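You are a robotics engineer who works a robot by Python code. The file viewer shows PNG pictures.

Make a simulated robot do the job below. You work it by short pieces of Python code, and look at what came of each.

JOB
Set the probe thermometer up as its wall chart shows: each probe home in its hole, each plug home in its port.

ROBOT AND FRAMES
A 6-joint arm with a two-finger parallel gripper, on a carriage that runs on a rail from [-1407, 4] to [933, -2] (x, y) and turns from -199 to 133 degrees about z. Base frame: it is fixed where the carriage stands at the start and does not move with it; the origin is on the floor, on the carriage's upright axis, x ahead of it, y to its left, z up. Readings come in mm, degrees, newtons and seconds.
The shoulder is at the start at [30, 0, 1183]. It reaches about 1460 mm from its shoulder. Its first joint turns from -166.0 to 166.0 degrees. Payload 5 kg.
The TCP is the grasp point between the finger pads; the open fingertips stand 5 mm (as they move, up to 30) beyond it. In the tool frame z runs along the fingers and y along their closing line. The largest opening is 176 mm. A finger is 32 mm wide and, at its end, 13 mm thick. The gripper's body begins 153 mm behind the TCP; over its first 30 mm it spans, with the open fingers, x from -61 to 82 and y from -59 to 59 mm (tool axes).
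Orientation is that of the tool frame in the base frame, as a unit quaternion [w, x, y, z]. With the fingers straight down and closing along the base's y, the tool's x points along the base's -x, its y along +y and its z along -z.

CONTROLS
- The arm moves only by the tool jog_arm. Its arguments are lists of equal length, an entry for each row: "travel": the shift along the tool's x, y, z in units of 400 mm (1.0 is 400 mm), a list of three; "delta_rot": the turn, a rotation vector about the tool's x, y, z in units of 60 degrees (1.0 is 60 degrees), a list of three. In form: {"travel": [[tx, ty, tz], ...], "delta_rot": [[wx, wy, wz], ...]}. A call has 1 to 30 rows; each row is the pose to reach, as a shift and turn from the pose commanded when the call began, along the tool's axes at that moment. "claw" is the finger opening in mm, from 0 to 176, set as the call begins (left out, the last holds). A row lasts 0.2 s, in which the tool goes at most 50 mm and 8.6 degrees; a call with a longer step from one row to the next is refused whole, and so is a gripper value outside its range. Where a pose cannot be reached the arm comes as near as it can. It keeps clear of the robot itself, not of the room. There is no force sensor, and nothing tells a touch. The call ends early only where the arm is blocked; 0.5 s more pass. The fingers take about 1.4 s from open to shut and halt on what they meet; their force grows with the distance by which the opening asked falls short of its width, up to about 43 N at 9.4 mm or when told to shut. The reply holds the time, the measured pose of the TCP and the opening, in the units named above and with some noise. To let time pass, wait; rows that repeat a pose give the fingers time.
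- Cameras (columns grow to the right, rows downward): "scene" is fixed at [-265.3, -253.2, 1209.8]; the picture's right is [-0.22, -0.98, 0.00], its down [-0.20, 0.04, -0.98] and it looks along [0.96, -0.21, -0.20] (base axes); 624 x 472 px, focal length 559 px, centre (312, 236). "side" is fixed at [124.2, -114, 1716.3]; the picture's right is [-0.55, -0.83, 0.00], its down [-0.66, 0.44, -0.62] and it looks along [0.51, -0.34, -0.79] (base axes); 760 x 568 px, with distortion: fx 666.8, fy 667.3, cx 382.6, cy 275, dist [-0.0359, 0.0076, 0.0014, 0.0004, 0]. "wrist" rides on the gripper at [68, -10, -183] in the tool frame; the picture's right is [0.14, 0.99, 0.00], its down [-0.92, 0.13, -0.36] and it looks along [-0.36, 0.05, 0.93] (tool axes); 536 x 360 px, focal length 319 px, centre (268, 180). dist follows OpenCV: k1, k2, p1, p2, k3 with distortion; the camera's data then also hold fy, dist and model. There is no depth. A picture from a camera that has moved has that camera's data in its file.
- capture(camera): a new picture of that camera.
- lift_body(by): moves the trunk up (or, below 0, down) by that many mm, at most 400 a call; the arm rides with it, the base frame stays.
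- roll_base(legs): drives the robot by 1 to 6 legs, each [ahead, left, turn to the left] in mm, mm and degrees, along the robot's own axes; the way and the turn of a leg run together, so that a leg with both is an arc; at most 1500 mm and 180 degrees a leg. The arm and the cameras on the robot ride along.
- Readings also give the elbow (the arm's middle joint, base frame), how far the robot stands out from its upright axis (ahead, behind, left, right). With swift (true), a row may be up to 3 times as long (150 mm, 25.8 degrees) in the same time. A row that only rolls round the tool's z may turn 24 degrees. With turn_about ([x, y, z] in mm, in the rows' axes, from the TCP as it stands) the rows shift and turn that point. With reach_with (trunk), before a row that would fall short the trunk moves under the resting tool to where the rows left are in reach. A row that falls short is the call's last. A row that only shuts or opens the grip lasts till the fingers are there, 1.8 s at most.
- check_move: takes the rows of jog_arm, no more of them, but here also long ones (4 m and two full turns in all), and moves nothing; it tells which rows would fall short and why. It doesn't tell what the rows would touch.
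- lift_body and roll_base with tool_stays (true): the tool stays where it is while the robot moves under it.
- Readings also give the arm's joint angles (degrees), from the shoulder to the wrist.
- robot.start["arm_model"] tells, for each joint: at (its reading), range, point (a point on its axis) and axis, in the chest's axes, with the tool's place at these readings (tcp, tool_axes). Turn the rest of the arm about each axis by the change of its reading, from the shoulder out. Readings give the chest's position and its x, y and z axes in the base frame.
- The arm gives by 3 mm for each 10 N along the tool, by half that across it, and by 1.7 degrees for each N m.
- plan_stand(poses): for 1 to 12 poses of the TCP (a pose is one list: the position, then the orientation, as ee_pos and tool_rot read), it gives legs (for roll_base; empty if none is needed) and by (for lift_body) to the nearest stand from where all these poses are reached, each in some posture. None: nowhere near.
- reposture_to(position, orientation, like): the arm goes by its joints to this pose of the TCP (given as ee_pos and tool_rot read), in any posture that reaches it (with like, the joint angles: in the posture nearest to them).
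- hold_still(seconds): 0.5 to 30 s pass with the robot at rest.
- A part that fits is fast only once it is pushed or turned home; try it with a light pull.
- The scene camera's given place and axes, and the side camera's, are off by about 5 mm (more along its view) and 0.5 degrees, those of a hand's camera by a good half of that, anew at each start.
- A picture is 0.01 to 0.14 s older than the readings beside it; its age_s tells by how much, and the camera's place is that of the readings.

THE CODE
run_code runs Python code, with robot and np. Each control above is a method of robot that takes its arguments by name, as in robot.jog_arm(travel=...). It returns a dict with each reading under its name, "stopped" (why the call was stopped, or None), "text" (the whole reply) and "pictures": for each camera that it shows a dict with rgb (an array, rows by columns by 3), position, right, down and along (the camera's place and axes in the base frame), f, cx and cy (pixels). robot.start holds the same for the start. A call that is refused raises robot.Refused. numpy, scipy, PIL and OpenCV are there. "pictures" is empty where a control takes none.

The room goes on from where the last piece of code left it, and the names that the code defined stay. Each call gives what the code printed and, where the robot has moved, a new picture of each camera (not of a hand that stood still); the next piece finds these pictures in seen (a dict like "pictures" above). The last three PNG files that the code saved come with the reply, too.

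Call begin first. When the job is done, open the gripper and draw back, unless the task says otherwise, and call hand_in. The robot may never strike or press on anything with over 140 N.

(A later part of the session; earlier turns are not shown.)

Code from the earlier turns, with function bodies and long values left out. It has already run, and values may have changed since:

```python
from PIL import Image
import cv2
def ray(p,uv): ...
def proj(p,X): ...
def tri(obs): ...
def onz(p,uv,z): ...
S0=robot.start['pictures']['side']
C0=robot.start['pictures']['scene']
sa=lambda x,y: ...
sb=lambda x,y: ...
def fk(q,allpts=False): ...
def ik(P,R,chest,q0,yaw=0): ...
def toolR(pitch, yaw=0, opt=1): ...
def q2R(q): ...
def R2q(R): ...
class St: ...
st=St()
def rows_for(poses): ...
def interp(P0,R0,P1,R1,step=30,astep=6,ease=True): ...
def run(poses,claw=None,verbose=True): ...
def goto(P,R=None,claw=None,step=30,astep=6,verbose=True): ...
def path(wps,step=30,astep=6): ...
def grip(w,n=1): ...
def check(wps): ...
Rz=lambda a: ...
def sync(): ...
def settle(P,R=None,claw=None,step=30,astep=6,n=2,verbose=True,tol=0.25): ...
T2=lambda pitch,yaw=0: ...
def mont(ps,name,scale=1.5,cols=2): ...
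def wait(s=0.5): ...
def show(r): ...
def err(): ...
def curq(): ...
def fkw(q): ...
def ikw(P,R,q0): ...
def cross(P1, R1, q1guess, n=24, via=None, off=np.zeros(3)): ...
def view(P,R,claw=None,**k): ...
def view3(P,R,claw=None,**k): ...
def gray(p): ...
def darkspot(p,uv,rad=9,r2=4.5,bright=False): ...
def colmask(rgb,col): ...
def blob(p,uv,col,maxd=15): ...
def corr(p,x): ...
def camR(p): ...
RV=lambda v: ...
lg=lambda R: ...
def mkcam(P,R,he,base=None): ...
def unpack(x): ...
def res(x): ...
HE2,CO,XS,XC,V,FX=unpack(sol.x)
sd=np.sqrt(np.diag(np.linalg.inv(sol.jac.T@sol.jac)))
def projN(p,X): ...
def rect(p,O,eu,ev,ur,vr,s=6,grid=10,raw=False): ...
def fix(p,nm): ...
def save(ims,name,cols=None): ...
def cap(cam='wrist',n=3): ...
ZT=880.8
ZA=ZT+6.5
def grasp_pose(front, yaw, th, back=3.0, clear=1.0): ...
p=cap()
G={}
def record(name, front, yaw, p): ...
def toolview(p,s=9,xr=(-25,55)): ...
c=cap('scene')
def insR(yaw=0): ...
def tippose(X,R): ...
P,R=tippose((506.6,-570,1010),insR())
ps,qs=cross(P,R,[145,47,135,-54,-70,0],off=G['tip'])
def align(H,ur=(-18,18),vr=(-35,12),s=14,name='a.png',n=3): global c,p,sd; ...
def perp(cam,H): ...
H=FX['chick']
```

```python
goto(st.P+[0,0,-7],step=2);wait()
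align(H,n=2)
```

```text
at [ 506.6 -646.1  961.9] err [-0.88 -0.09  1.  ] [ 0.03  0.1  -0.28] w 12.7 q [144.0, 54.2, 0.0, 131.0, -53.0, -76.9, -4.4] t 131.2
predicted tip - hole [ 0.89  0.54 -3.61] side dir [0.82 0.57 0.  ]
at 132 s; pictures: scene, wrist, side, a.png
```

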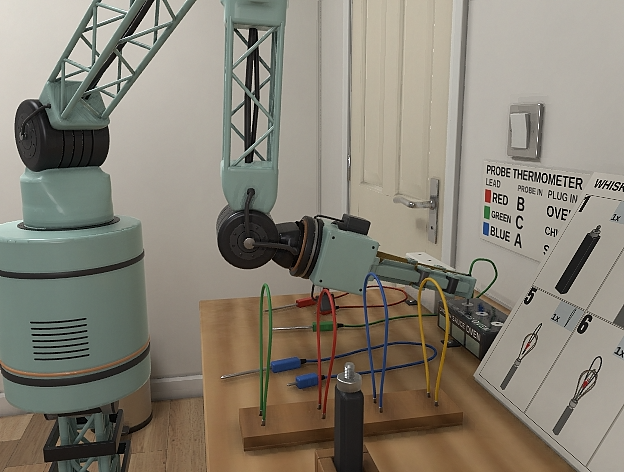

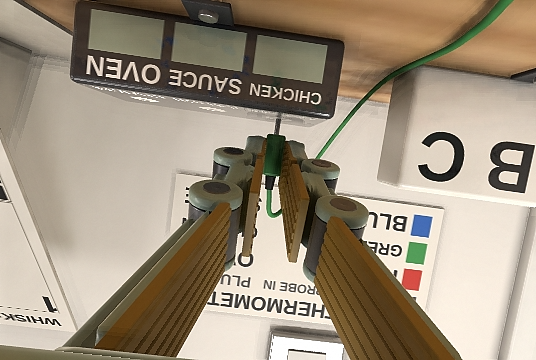

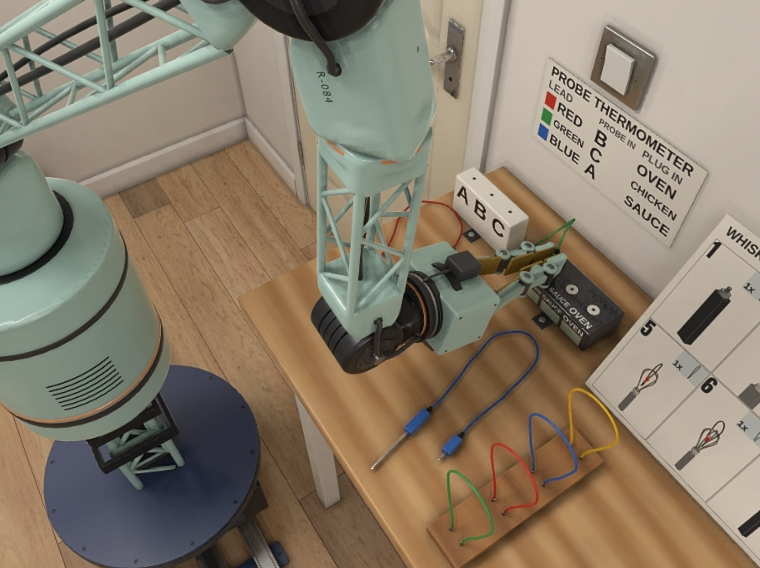

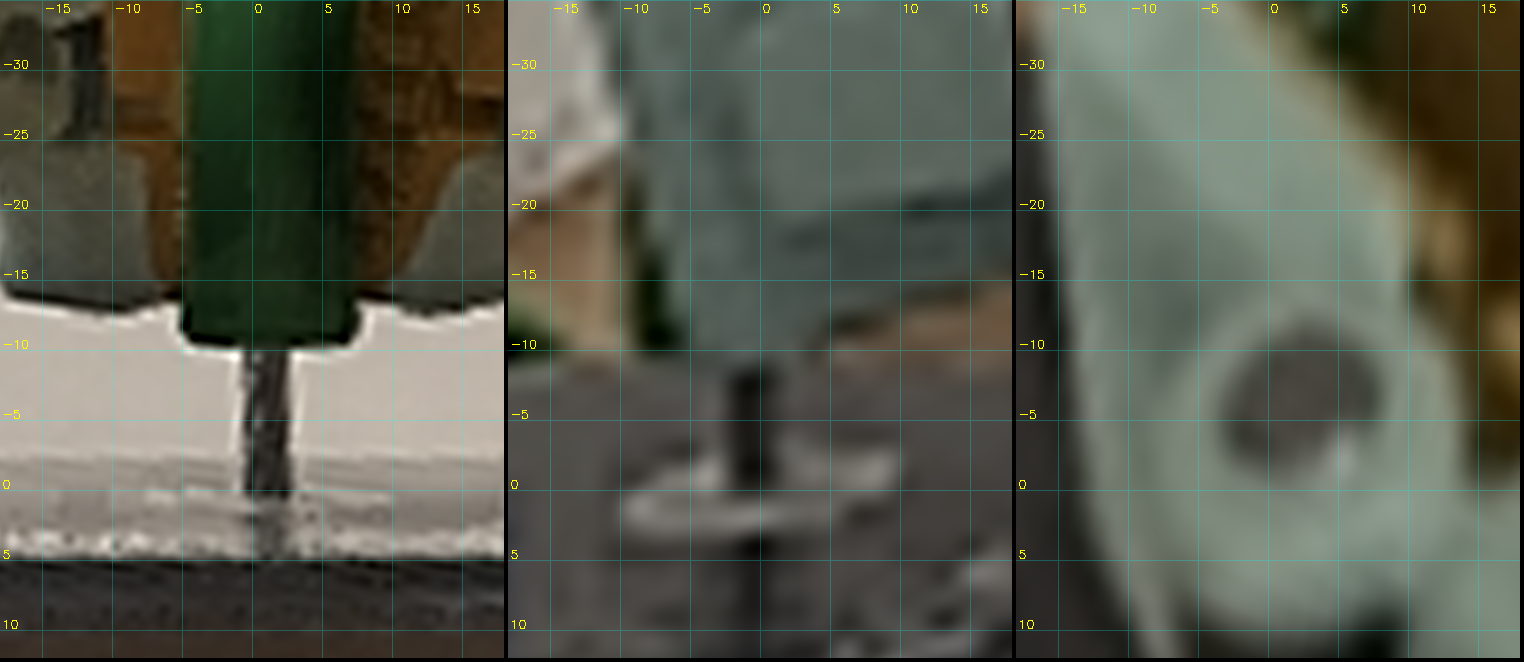

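```python
def shift(a,b,box):
    x0,y0,x1,y1=[int(round(v)) for v in box]
    A=gray(a).astype(np.float32);B=gray(b).astype(np.float32)
    T=A[y0:y1,x0:x1];m=45
    X0,Y0=max(0,x0-m),max(0,y0-m)
    S=B[Y0:y1+m,X0:x1+m];rr=cv2.matchTemplate(S,T,cv2.TM_CCOEFF_NORMED);_,mx,_,l=cv2.minMaxLoc(rr)
    M=np.array([[1,0,l[0]+X0],[0,1,l[1]+Y0]],np.float32)
    try: cc_,M=cv2.findTransformECC(T,B,M,cv2.MOTION_TRANSLATION,(3,60,1e-5),None,3)
    except Exception as e: pass
    return M[:,2]-[x0,y0]
def steps(H,ds,vr=(-25,10),s=9,ur=(-14,14),rel=True):
    global p,c
    c0=cap('scene',2);P0=st.P.copy();X=st.P+st.R@[0,-20,2];u=proj(c0,X);box=(u[0]-11,u[1]-6,u[0]+9,u[1]+6)
    k=proj(c0,X+[0,0,-1])[1]-u[1];top=[];bot=[]
    for d in ds:
        goto(st.P+([0,0,d] if np.isscalar(d) else d),step=2.5,verbose=False);wait();p=cap('wrist',2);c=cap('scene',2)
        sh=shift(c0,c,box)
        print('cmd %.1f true %.2f  side %.2f'%(st.P[2]-P0[2],-sh[1]/k,sh[0]/k),'read',*err(),st.last['gripper_width'])
        top.append(rect(p,H,(1,0,0),(0,0,-1),ur,vr,s=s,grid=5));bot.append(rect(c,H,(0,1,0),(0,0,-1),ur,vr,s=s,grid=5))
    save(top+bot,'a.png',len(ds))
steps(H,[-3,-3,-2,-2,-1.5,-1.5])
```

```text
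cmd -3.0 true -2.50  side -0.11 read [-2.18 -0.39  1.6 ] [ 0.03  0.1  -0.28] 12.7
cmd -6.0 true -4.62  side -0.24 read [-2.48  0.31  2.2 ] [-0.08  0.11 -0.39] 12.7
cmd -8.0 true -5.69  side -0.39 read [-2.18  0.41  3.5 ] [-0.24  0.15 -0.21] 12.7
cmd -10.0 true -6.95  side -0.41 read [-1.28 -0.09  3.1 ] [-0.31  0.08 -0.16] 12.7
cmd -11.5 true -8.62  side -0.67 read [-1.98  1.11  3.  ] [-0.19  0.23 -0.37] 12.7
cmd -13.0 true -9.98  side -0.65 read [-2.18  0.81  2.1 ] [-0.19  0.19 -0.15] 12.7
at 138 s; pictures: scene, wrist, side, a.png
```

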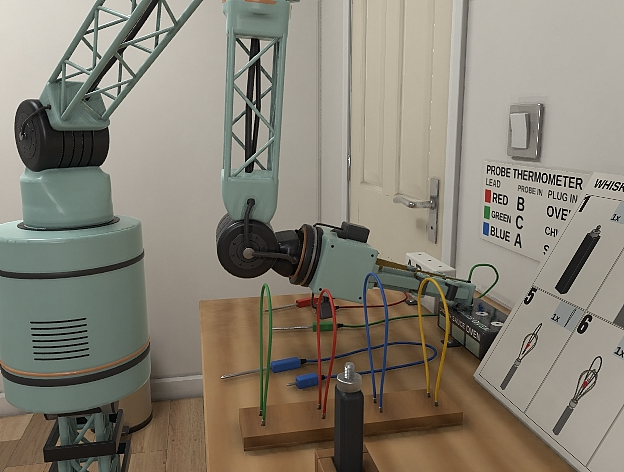

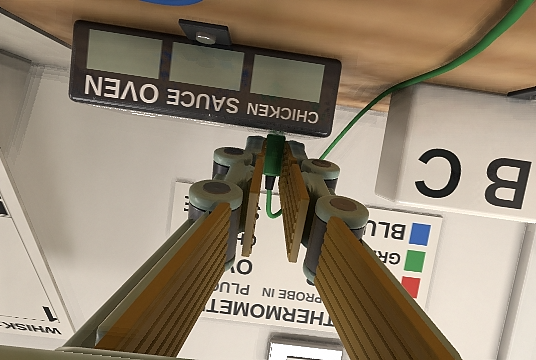

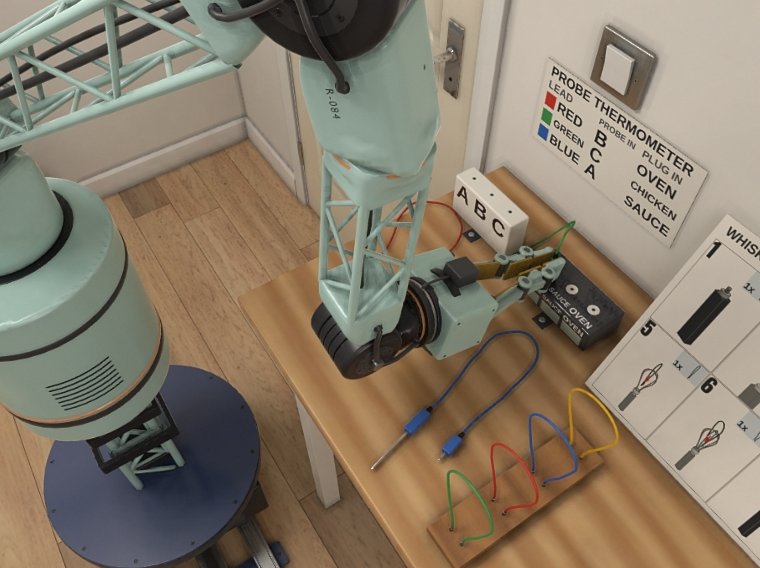

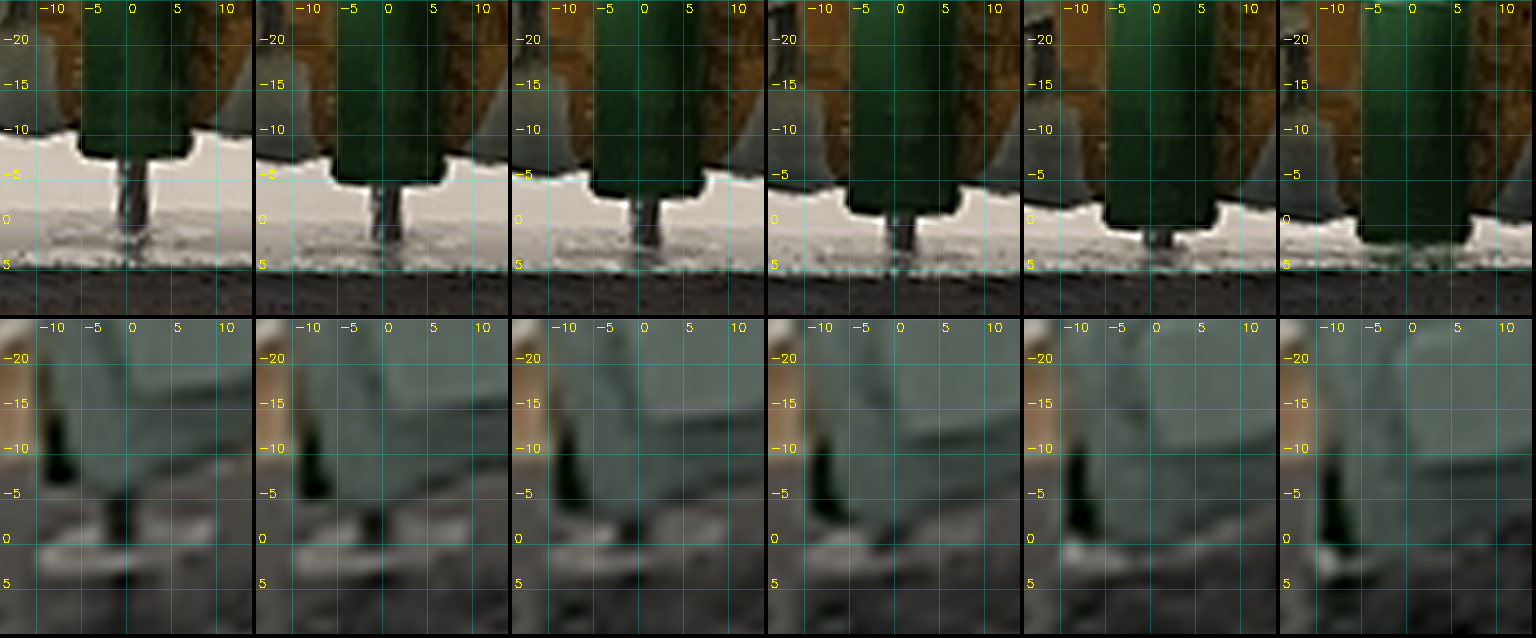

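```python
steps(H,[-1,-1,-1,-1],s=12)
```

```text
cmd -1.0 true -0.19  side 0.09 read [-2.18  0.81  2.7 ] [-0.31  0.21 -0.26] 12.7
cmd -2.0 true -0.52  side -0.12 read [-1.18  0.91  3.9 ] [-0.54  0.21 -0.26] 12.7
cmd -3.0 true -0.56  side -0.19 read [-1.18  1.01  4.8 ] [-0.6   0.27 -0.31] 12.7
cmd -4.0 true -0.62  side -0.22 read [-1.28  1.01  5.8 ] [-0.66  0.21 -0.26] 12.7
at 142 s; pictures: scene, wrist, side, a.png
```

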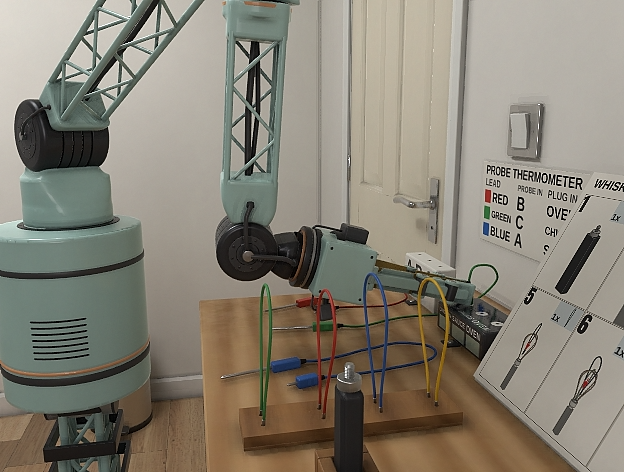

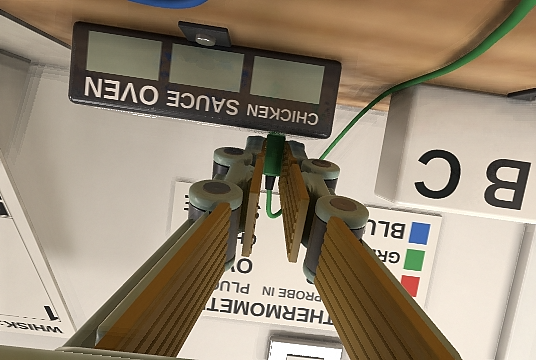

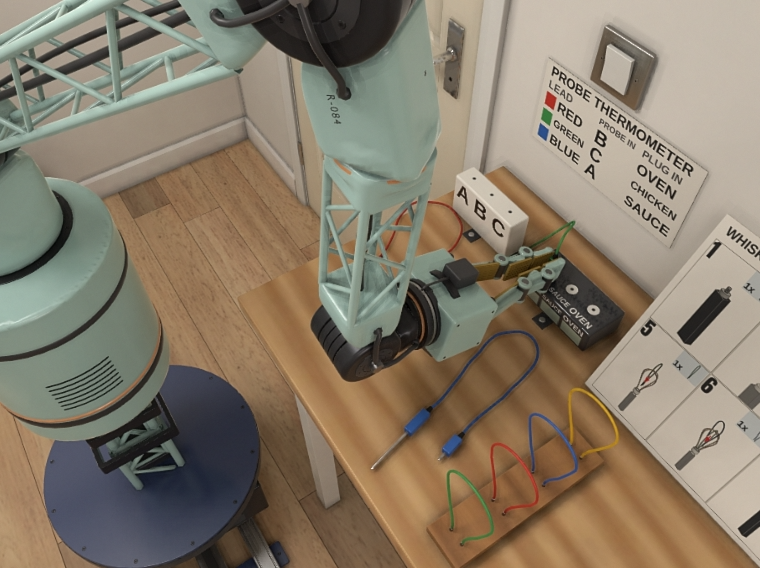

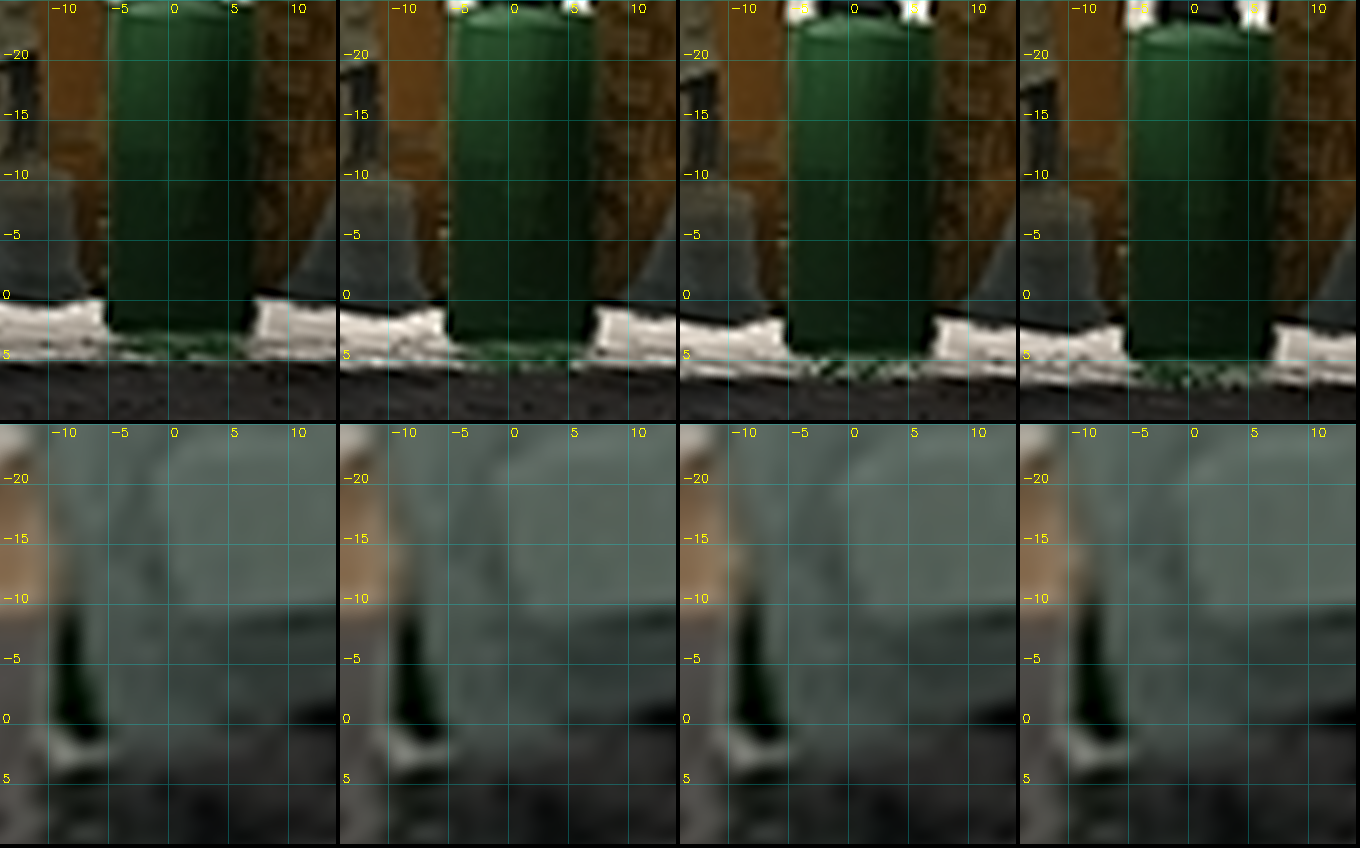

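```python
steps(H,[6.3,1.0,-5,3.8],s=12)
grip(26);wait()
goto(st.P-st.R[:,2]*45+[0,0,3],step=8);wait()
p=cap();c=cap('scene')
save([rect(p,H,(1,0,0),(0,0,-1),(-18,18),(-45,12),s=12,grid=5),rect(c,H,(0,1,0),(0,0,-1),(-18,18),(-45,12),s=12,grid=5)],'b.png')
```

```text
cmd 6.3 true 1.03  side 0.70 read [-1.28  0.41 -0.  ] [ 0.32  0.16 -0.32] 12.7
cmd 7.3 true 1.01  side 1.00 read [-0.98 -0.59  0.8 ] [ 0.62  0.06 -0.05] 12.7
cmd 2.3 true 0.30  side 0.29 read [-1.28  1.21  4.5 ] [-0.31  0.21 -0.26] 12.7
cmd 6.1 true 1.06  side 0.79 read [-1.28  0.81  1.1 ] [ 0.32  0.13 -0.1 ] 12.7
at [ 507.4 -644.8  951. ] err [-0.08  1.21  1.  ] [0.32 0.1  0.13] w 25.4 q [144.0, 55.2, 0.0, 130.5, -53.4, -77.0, -4.9] t 147.4
at [ 506.2 -602.8  966.5] err [-1.28 -0.05  1.09] [0.32 0.23 0.03] w 25.4 q [147.8, 53.6, 0.0, 133.8, -56.7, -77.6, -6.6] t 149.6
at 150 s; pictures: scene, wrist, side, a.png, b.png
```

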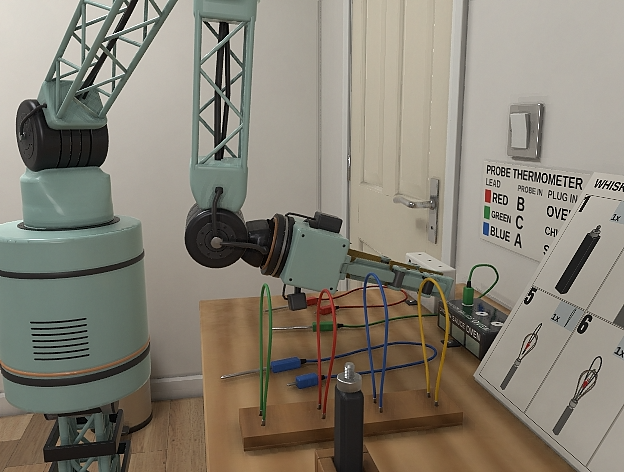

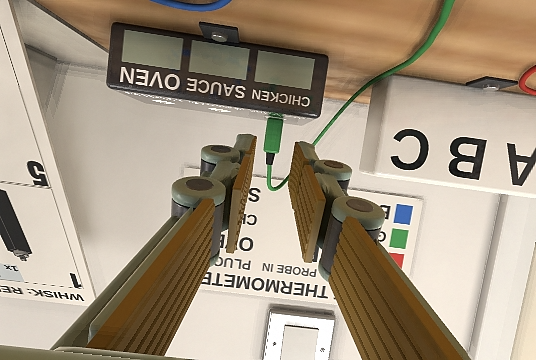

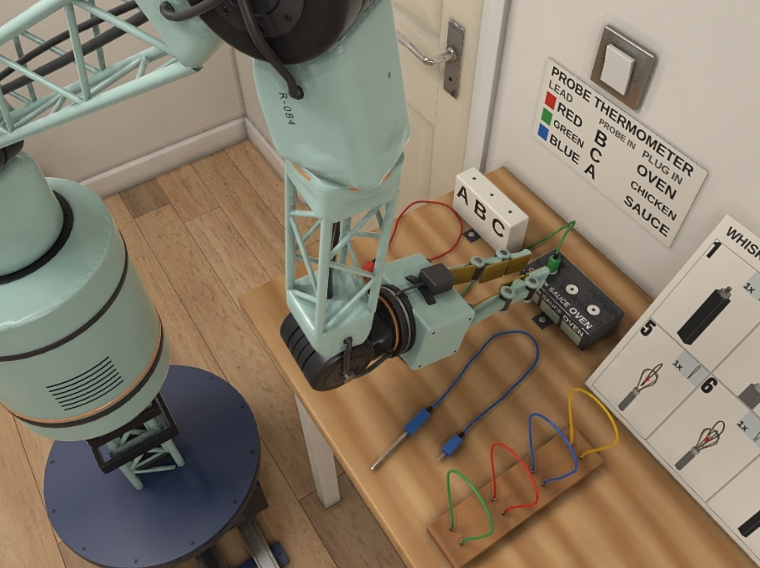

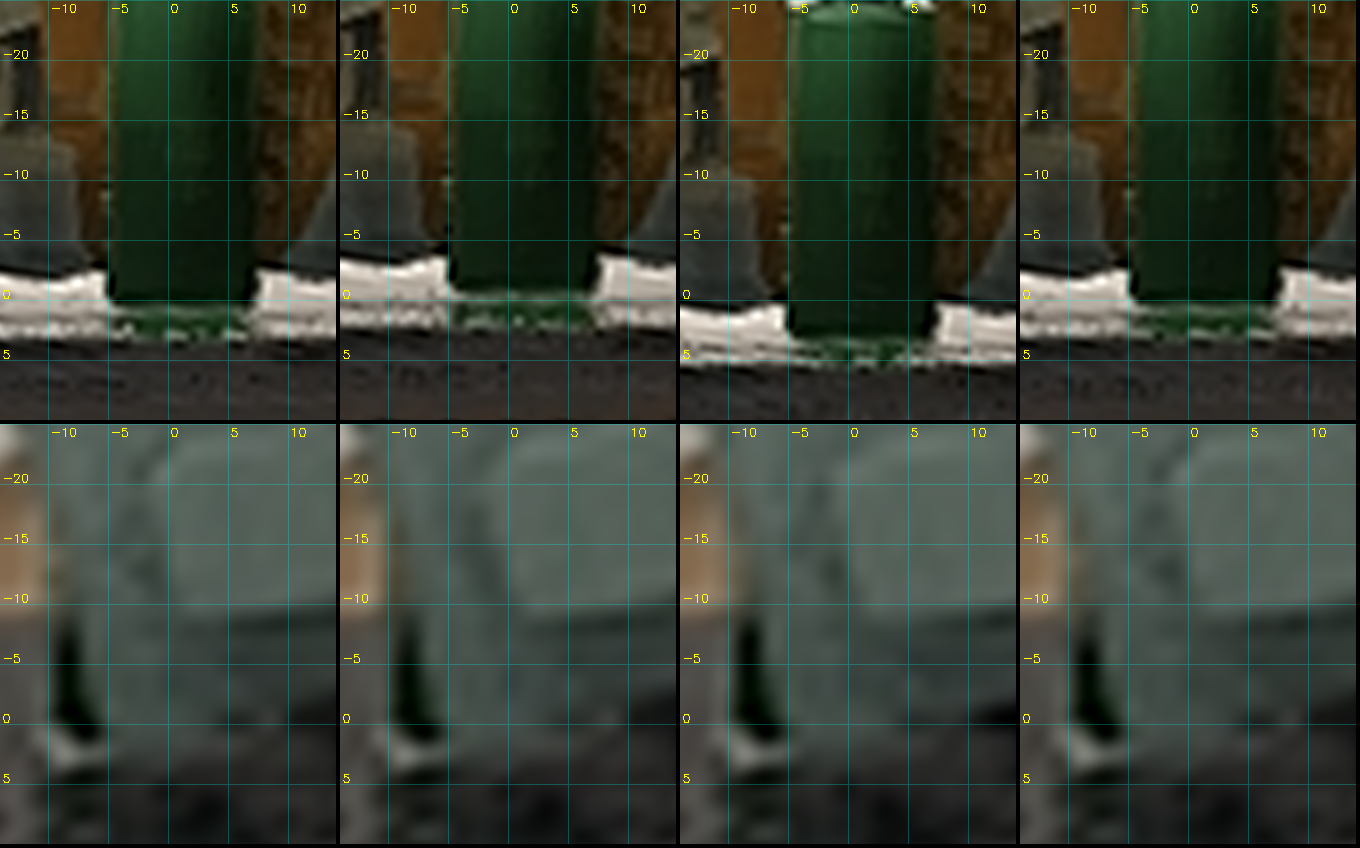

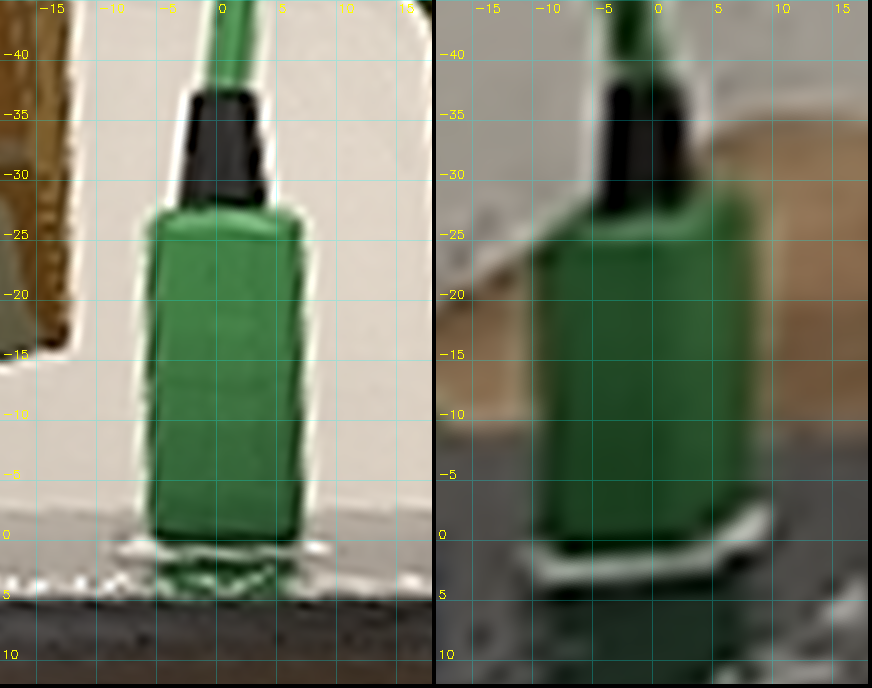

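```python
goto(st.P+[0,30,90],step=20)
ps,qs=cross((450,-440,1120),T2(-16,0),[135,30,110,-13,50,-35]);print(qs[[0,8,16,-1]]);check(ps)
run(ps,claw=60);wait();pw=cap()
s0=fix(S0,'side');c0=fix(C0,'scene')
Y=[]
for a,b in[((452,530),(261,412)),((462,543),(263,424)),((493,499),(319,407)),((504,513),(324,417)),((533,471),(374,400)),((545,485),(381,410)),((571,443),(428,395)),((581,457),(436,404))]:
    X,e=tri([(s0,a),(c0,b)]);print(X,e);Y.append(X[1])
Y=np.reshape(Y,(4,2)).mean(1)
save([rect(s0,(0,y,0),(1,0,0),(0,0,-1),(250,380),(-1060,-880),s=3.5,grid=10) for y in Y]+[rect(pw,(0,y,0),(1,0,0),(0,0,-1),(250,380),(-1060,-880),s=3.5,grid=10) for y in Y],'a.png',4)
```

```text
at [ 506.1 -574.1 1056.9] err [-1.38 -1.35  1.49] [0.44 0.21 0.15] w 25.4 q [150.5, 43.6, 0.0, 137.1, -60.8, -73.8, -0.8] t 151.6
[[150.    40.99 138.41 -58.69 -69.23  -2.97]
 [139.58  23.62 136.99 -42.74 -24.48 -14.52]
 [131.24  21.16 123.48 -26.79  20.26 -26.08]
 [133.53  29.42 103.47 -12.83  59.41 -36.18]]
every row is in reach
at [ 449.8 -441.6 1120.5] err [-0.2 -1.6  0.5] [ 0.18  0.13 -0.31] w 59.6 q [133.4, 29.5, 0.0, 103.0, -12.9, 59.9, -35.9] t 156.9
[ 285.69 -315.59  901.59] [0.08 0.08]
[ 267.49 -316.22  897.98] [0.99 0.99]
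[ 288.02 -381.    898.74] [0.56 0.56]
[ 267.14 -381.56  898.04] [0.39 0.39]
[ 287.19 -445.14  900.46] [0.95 0.95]
[ 265.07 -445.76  899.95] [0.9 0.9]
[ 288.47 -511.88  898.71] [1.52 1.52]
[ 266.98 -510.82  898.29] [0.26 0.26]
at 157 s; pictures: scene, wrist, side, a.png
```

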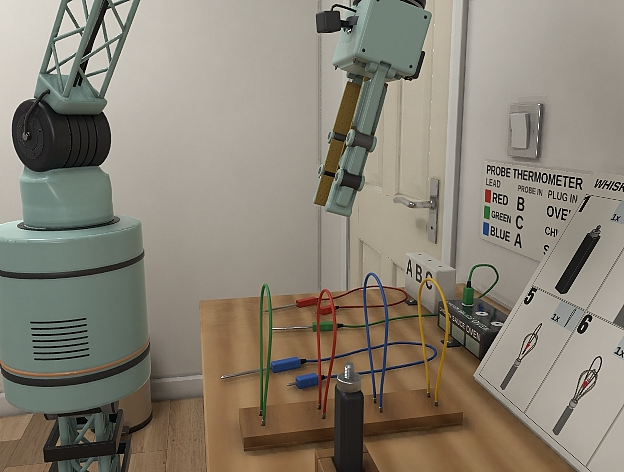

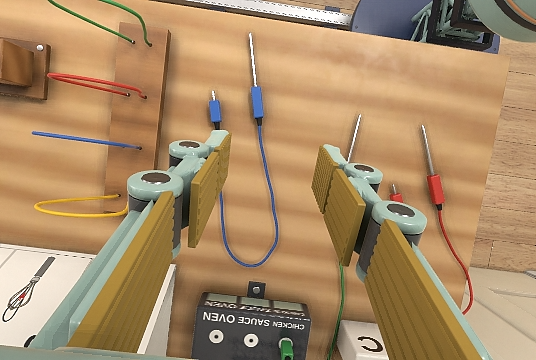

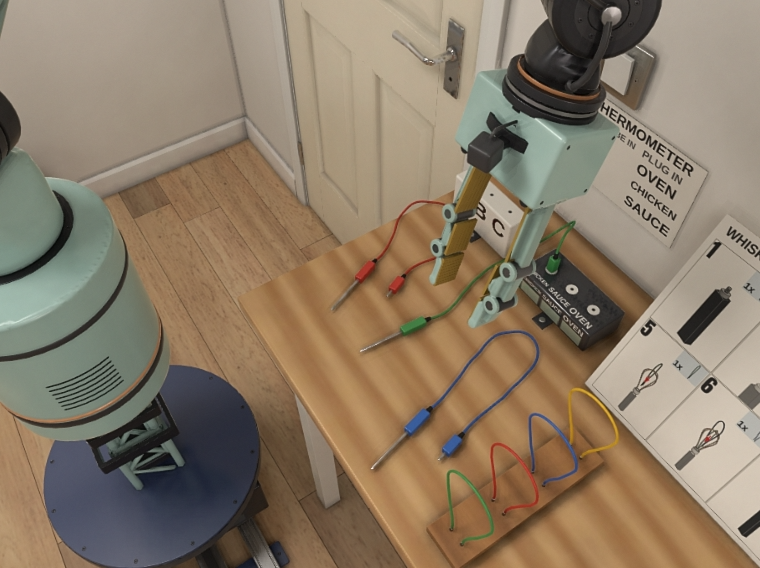

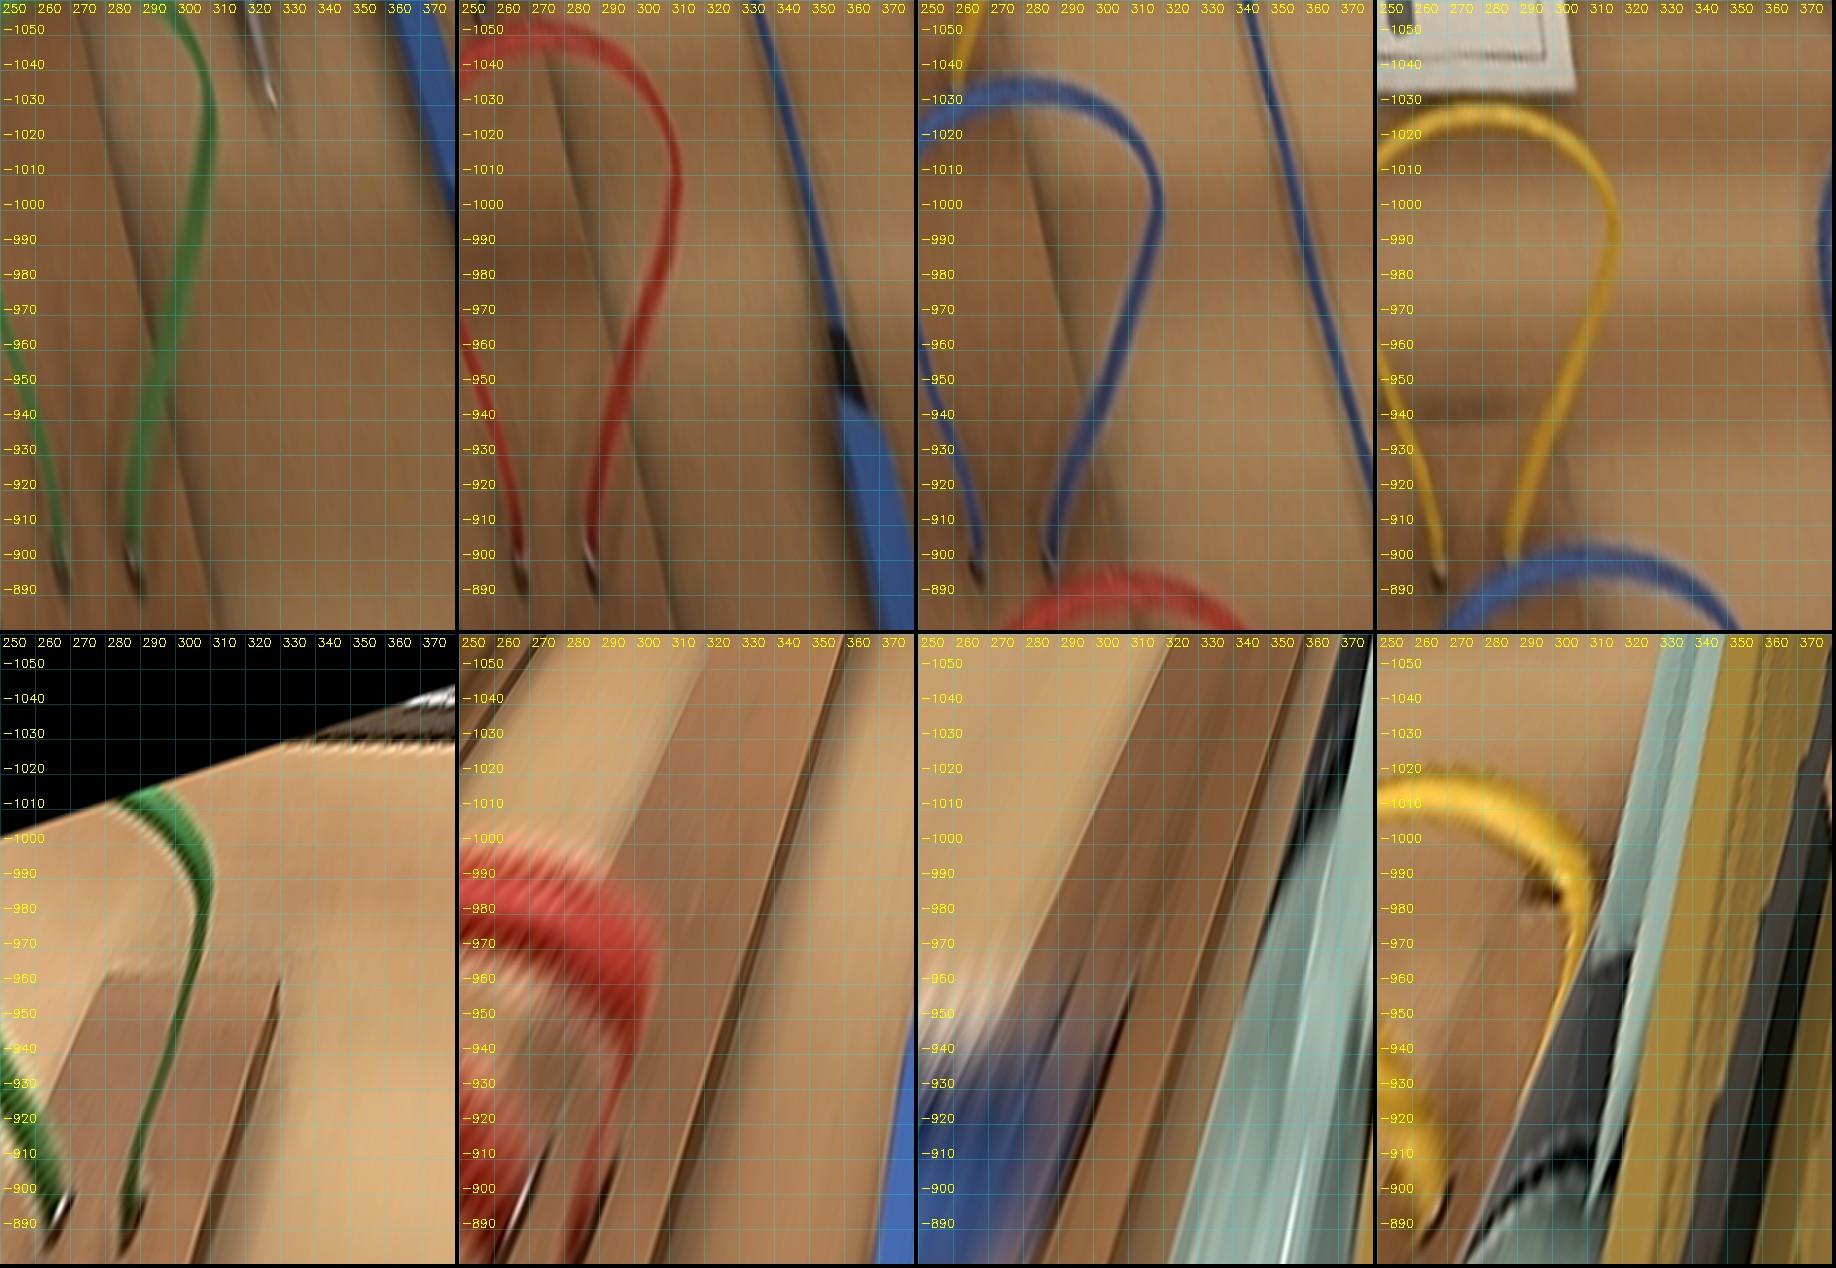

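```python
def measure(p,front,yaw,col,L):
    a=Rz(yaw)@[0,1,0];b=Rz(yaw)@[1,0,0];O=np.r_[front[:2],ZT+12]
    im,us,vs=rect(p,O,b,-a,(-16,16),(-12,L+14),s=5,raw=True)
    m=colmask(im,col).astype(np.uint8);m=cv2.morphologyEx(m,cv2.MORPH_CLOSE,np.ones((9,9),np.uint8));m=cv2.morphologyEx(m,cv2.MORPH_OPEN,np.ones((31,31),np.uint8))
    yy,xx=np.nonzero(m);u,v=us[xx],vs[yy]
    v0,v1=v.min(),v.max();rows=[(vs[j],us[m[j]>0].mean(),m[j].sum()/5) for j in range(len(vs)) if v0+3<vs[j]<v1-3 and m[j].any()]
    rows=np.array(rows);k=np.polyfit(rows[:,0],rows[:,1],1)
    vf=(v0+v1)/2-L/2
    F=O+b*np.polyval(k,vf)-a*vf;y=yaw+np.degrees(np.arctan(k[0]))
    print('front',F,'yaw %.1f len %.1f wid %.1f'%(y,v1-v0,rows[:,2].mean()));return F,y
def partview(p,F,yaw,L,Lt,s=8,z=None):
    return rect(p,np.r_[F[:2],ZT+12 if z is None else z],Rz(yaw)@[1,0,0],-(Rz(yaw)@[0,1,0]),(-30,30),(-Lt-8,L+20),s=s,grid=5)
F,yaw=np.array([374,-372.5]),13.
P,R=grasp_pose(F,yaw,16)
goto(P+[25,0,150],R,claw=28);goto(P+[0,0,110],R);goto(P+[0,0,30],R,step=15);wait();p=cap()
F,yaw=measure(p,F,yaw,'b',28)
save([partview(p,F,yaw,28,14,10),partview(p,F,yaw,28,14,10,ZA)],'a.png')
```

```text
at [ 403.6 -398.3 1061.8] err [-1.15 -0.91  0.6 ] [ 0.1  -0.48 -0.19] w 27.5 q [137.5, 32.2, 0.0, 107.0, -17.8, 50.6, -48.2] t 158.5
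at [ 377.8 -396.  1022.1] err [-1.95  1.39  0.9 ] [ 0.33 -0.5  -0.45] w 27.5 q [138.9, 35.9, 0.0, 105.8, -19.0, 48.1, -48.0] t 159.3
at [ 380.  -397.4  941.3] err [ 0.25 -0.01  0.1 ] [ 0.29 -0.05 -0.14] w 27.5 q [138.6, 41.2, 0.0, 107.9, -21.8, 41.0, -43.9] t 160.9
front [ 372.62 -371.89  892.8 ] yaw 13.6 len 27.4 wid 12.6
at 161 s; pictures: scene, wrist, side, a.png
```

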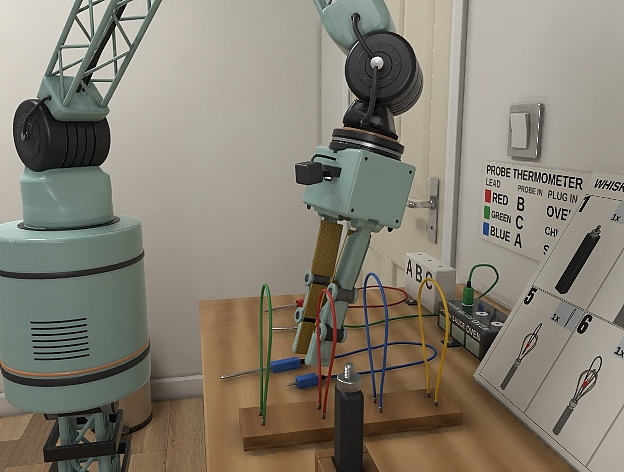

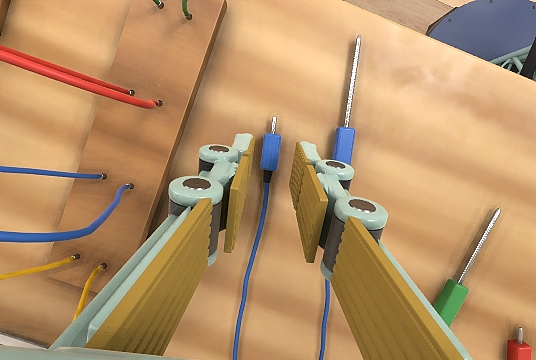

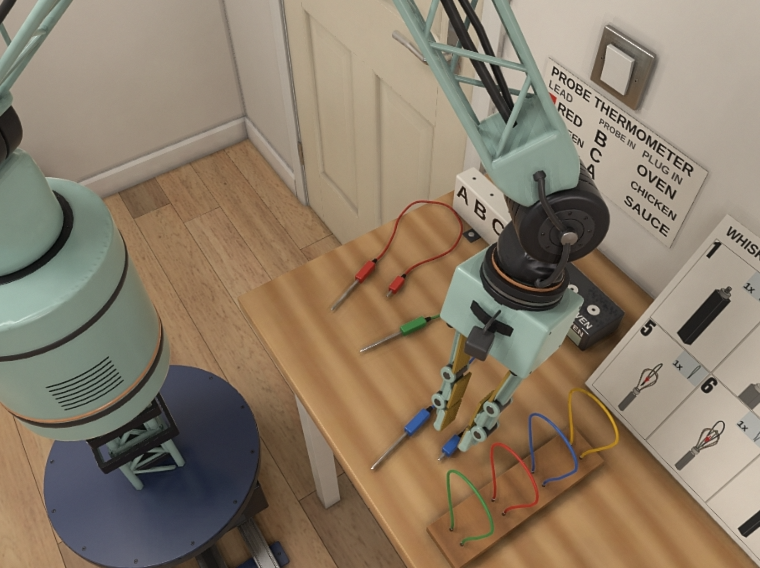

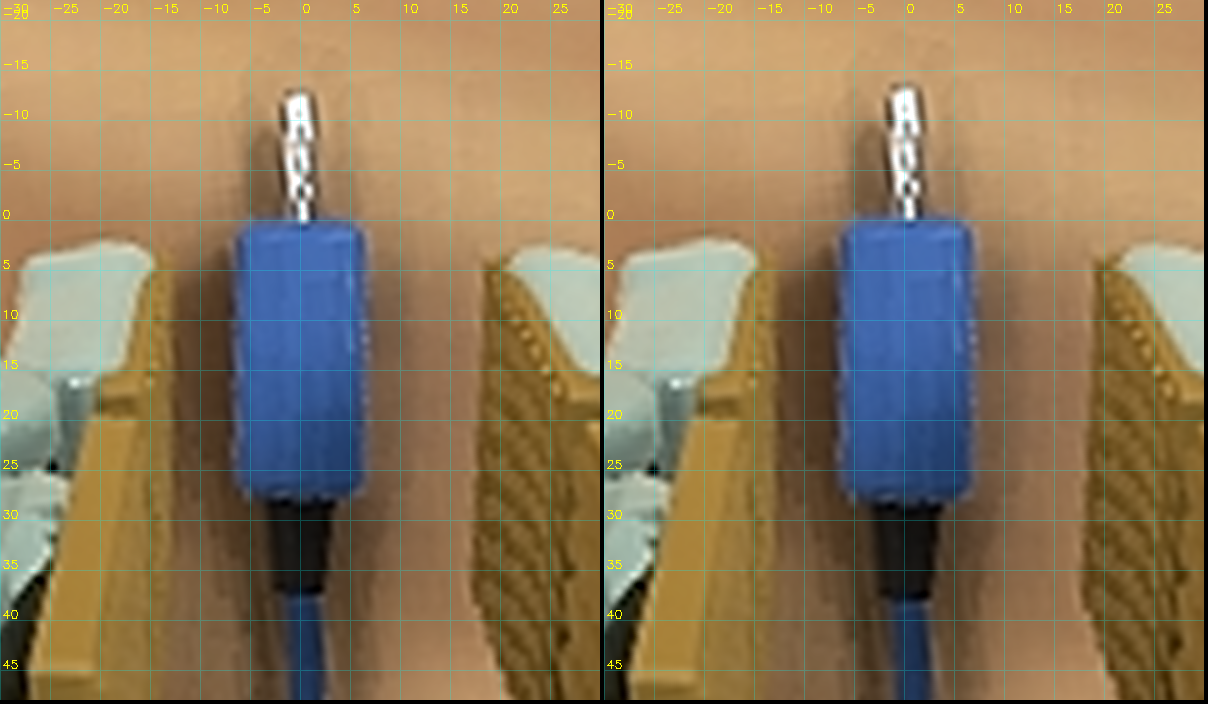

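```python
def pick(name,F,yaw,col,L,Lt,th,back=2.8):
    global p
    P,R=grasp_pose(F,yaw,th,back=back,clear=1.2)
    goto(P+[0,0,8],R,step=12,verbose=False);goto(P,R,step=4);wait();p0=cap()
    F2,y2=measure(p0,F,yaw,col,L)
    grip(3);wait();p1=cap()
    record(name,F2,yaw,p0);G['front'][1]=0.3;G['axis'][1]=0;G['tip']=G['front']+Lt*G['axis'];G['L']=Lt
    goto(st.P+[0,0,30],step=8);wait();p=cap()
    s=12 if Lt<20 else 7
    Image.fromarray(np.hstack([rect(q,q['P_']+q['R_']@G['front'],q['R_'][:,1],-q['R_']@G['axis'],(-20,20),(-Lt-8,L+8),s=s,grid=5) for q in(p0,p1,p)])).save('a.png')
pick('bplug',F,yaw,'b',28,14,16)
```

```text
at [ 377.4 -394.9  912.6] err [-1.17  1.63  1.2 ] [ 0.3  -0.12 -0.24] w 27.5 q [138.8, 43.3, 0.0, 108.3, -23.2, 38.5, -42.9] t 162.8
front [ 373.45 -371.9   892.8 ] yaw 14.4 len 27.6 wid 12.8
at [ 377.4 -394.8  912.6] err [-1.17  1.73  1.2 ] [ 0.06 -0.1   0.03] w 13.2 q [138.8, 43.3, 0.0, 108.5, -23.4, 38.3, -43.1] t 164.1
{'front': array([16.87,  0.94, 30.48]), 'axis': array([ 0.96, -0.  ,  0.28]), 'name': 'bplug', 'tip': array([30.73,  0.35, 34.48]), 'L': 14}
at [ 377.9 -396.5  941.7] err [-0.67  0.03  0.3 ] [ 0.06 -0.1   0.03] w 12.9 q [138.8, 41.1, 0.0, 108.1, -22.1, 40.6, -44.6] t 165.9
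at 166 s; pictures: scene, wrist, side, a.png
```

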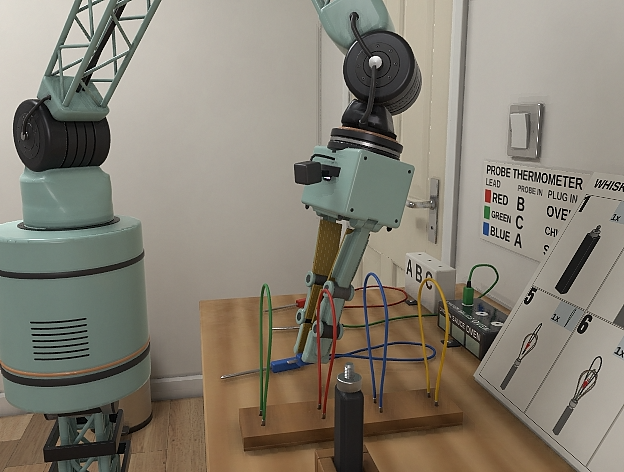

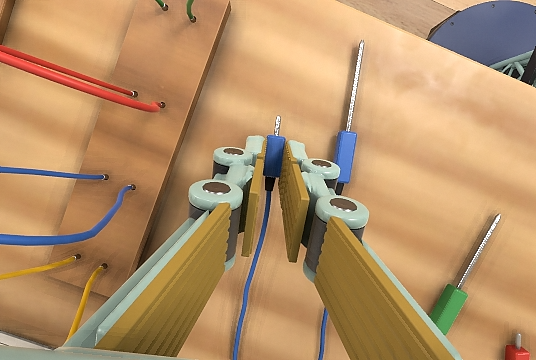

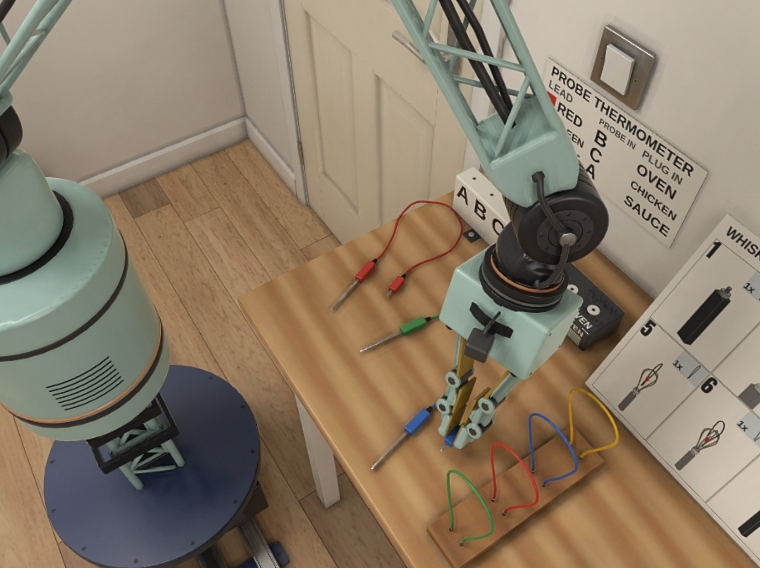

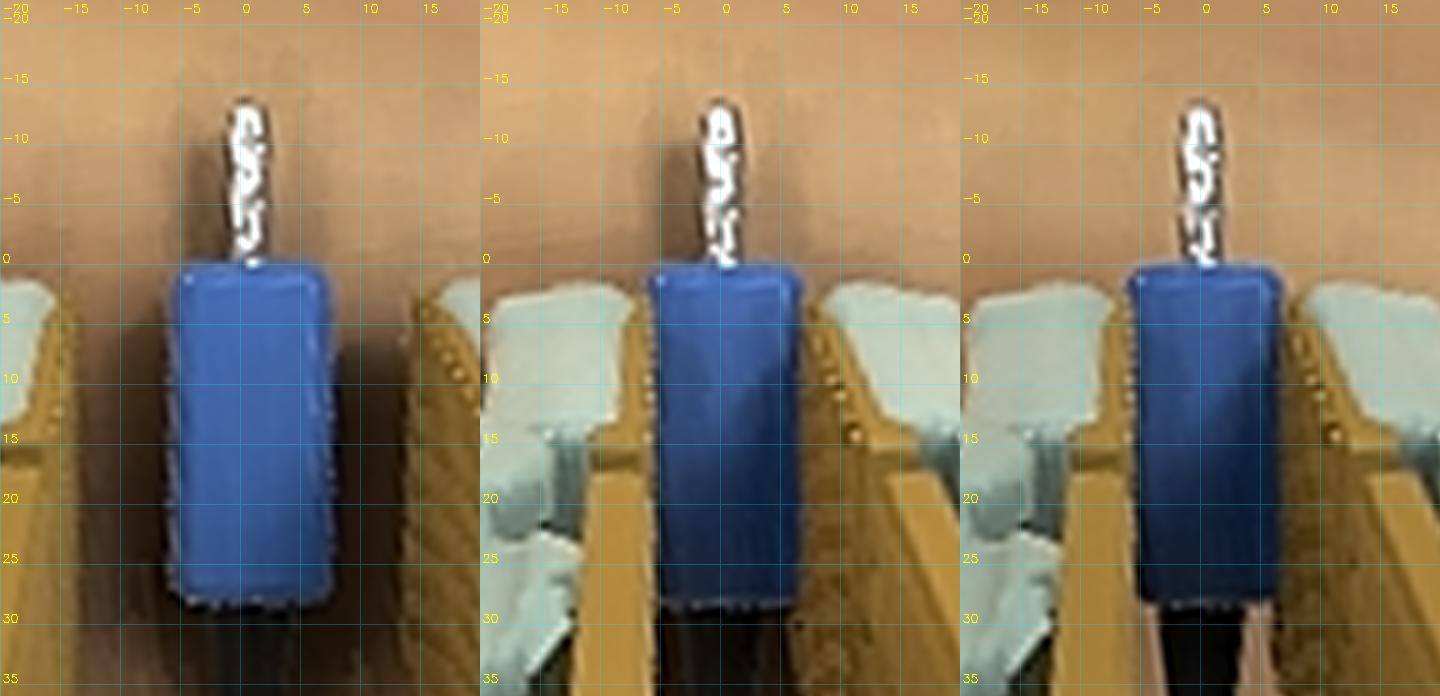

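```python
goto(st.P+[60,-20,60],step=20)
P,R=tippose((475,-560,1000),insR())
ps,qs=cross(P,R,[150,47,135,-60,-70,0],off=G['tip']);print(qs[[0,8,16,-1]]);check(ps)
run(ps)
```

```text
at [ 439.1 -414.6 1003.2] err [0.53 1.93 1.8 ] [0.05 0.06 0.05] w 12.9 q [134.4, 35.1, 0.0, 111.2, -19.9, 44.0, -42.8] t 167.8
[[133.85  33.54 114.14 -21.73  38.87 -41.06]
 [136.62  26.08 131.57 -37.09  -0.65 -27.4 ]
 [147.76  30.82 138.82 -52.45 -40.16 -13.73]
 [155.96  46.03 135.82 -65.88 -74.73  -1.77]]
every row is in reach
at [ 473.1 -534.6 1039.8] err [-1.6   0.77  1.17] [-0.15 -0.1  -0.13] w 12.9 q [155.9, 45.9, 0.0, 135.8, -65.6, -74.8, -1.5] t 173.1
at 173 s; pictures: scene, wrist, side
```

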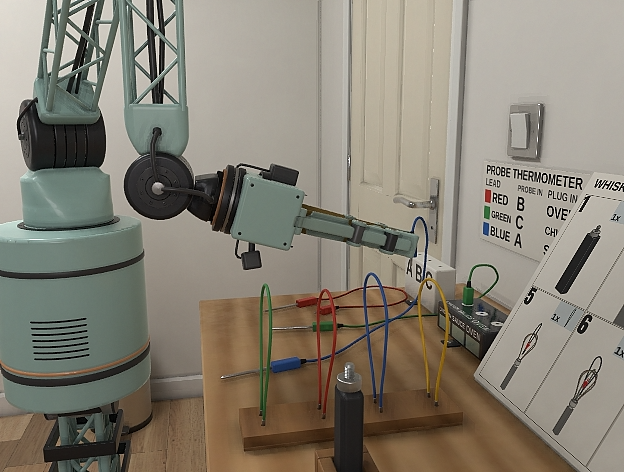

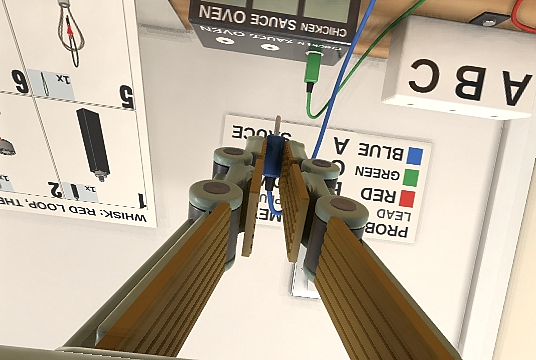

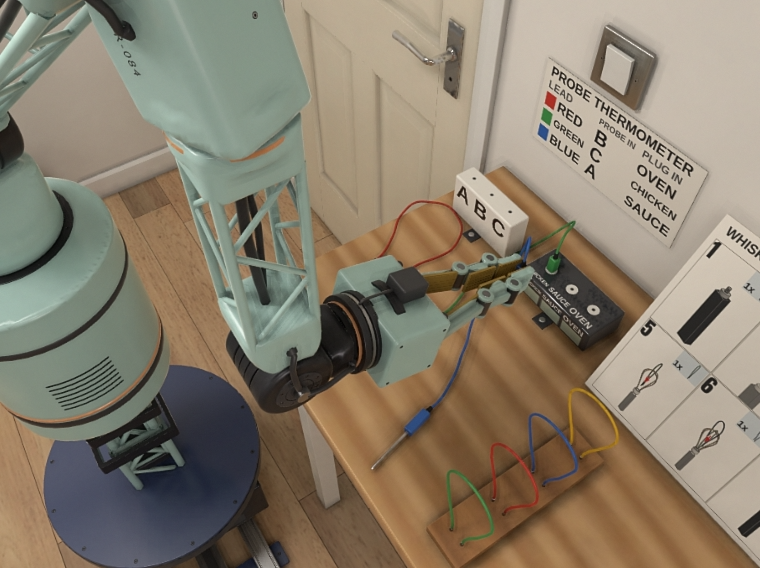

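```python
H=FX['sauce']
goto(*tippose(H+[0,40,50],insR()),step=15)
goto(*tippose(H+[0,0,30],insR()),step=10);wait()
align(H,ur=(-40,60),vr=(-110,20),s=5)
```

```text
at [ 461.1 -607.2 1014.8] err [-0.35 -0.61  0.35] [-0.04 -0.08 -0.24] w 12.9 q [149.8, 48.9, 0.0, 129.9, -60.4, -73.4, 1.1] t 174.9
at [ 461.6 -646.9  995.6] err [ 0.15 -0.31  1.15] [-0.1  -0.05 -0.06] w 12.9 q [146.5, 51.1, 0.0, 127.1, -57.3, -73.0, 1.7] t 176.3
predicted tip - hole [ 0.36 -0.26 30.46] side dir [0.86 0.52 0.  ]
at 177 s; pictures: scene, wrist, side, a.png
```

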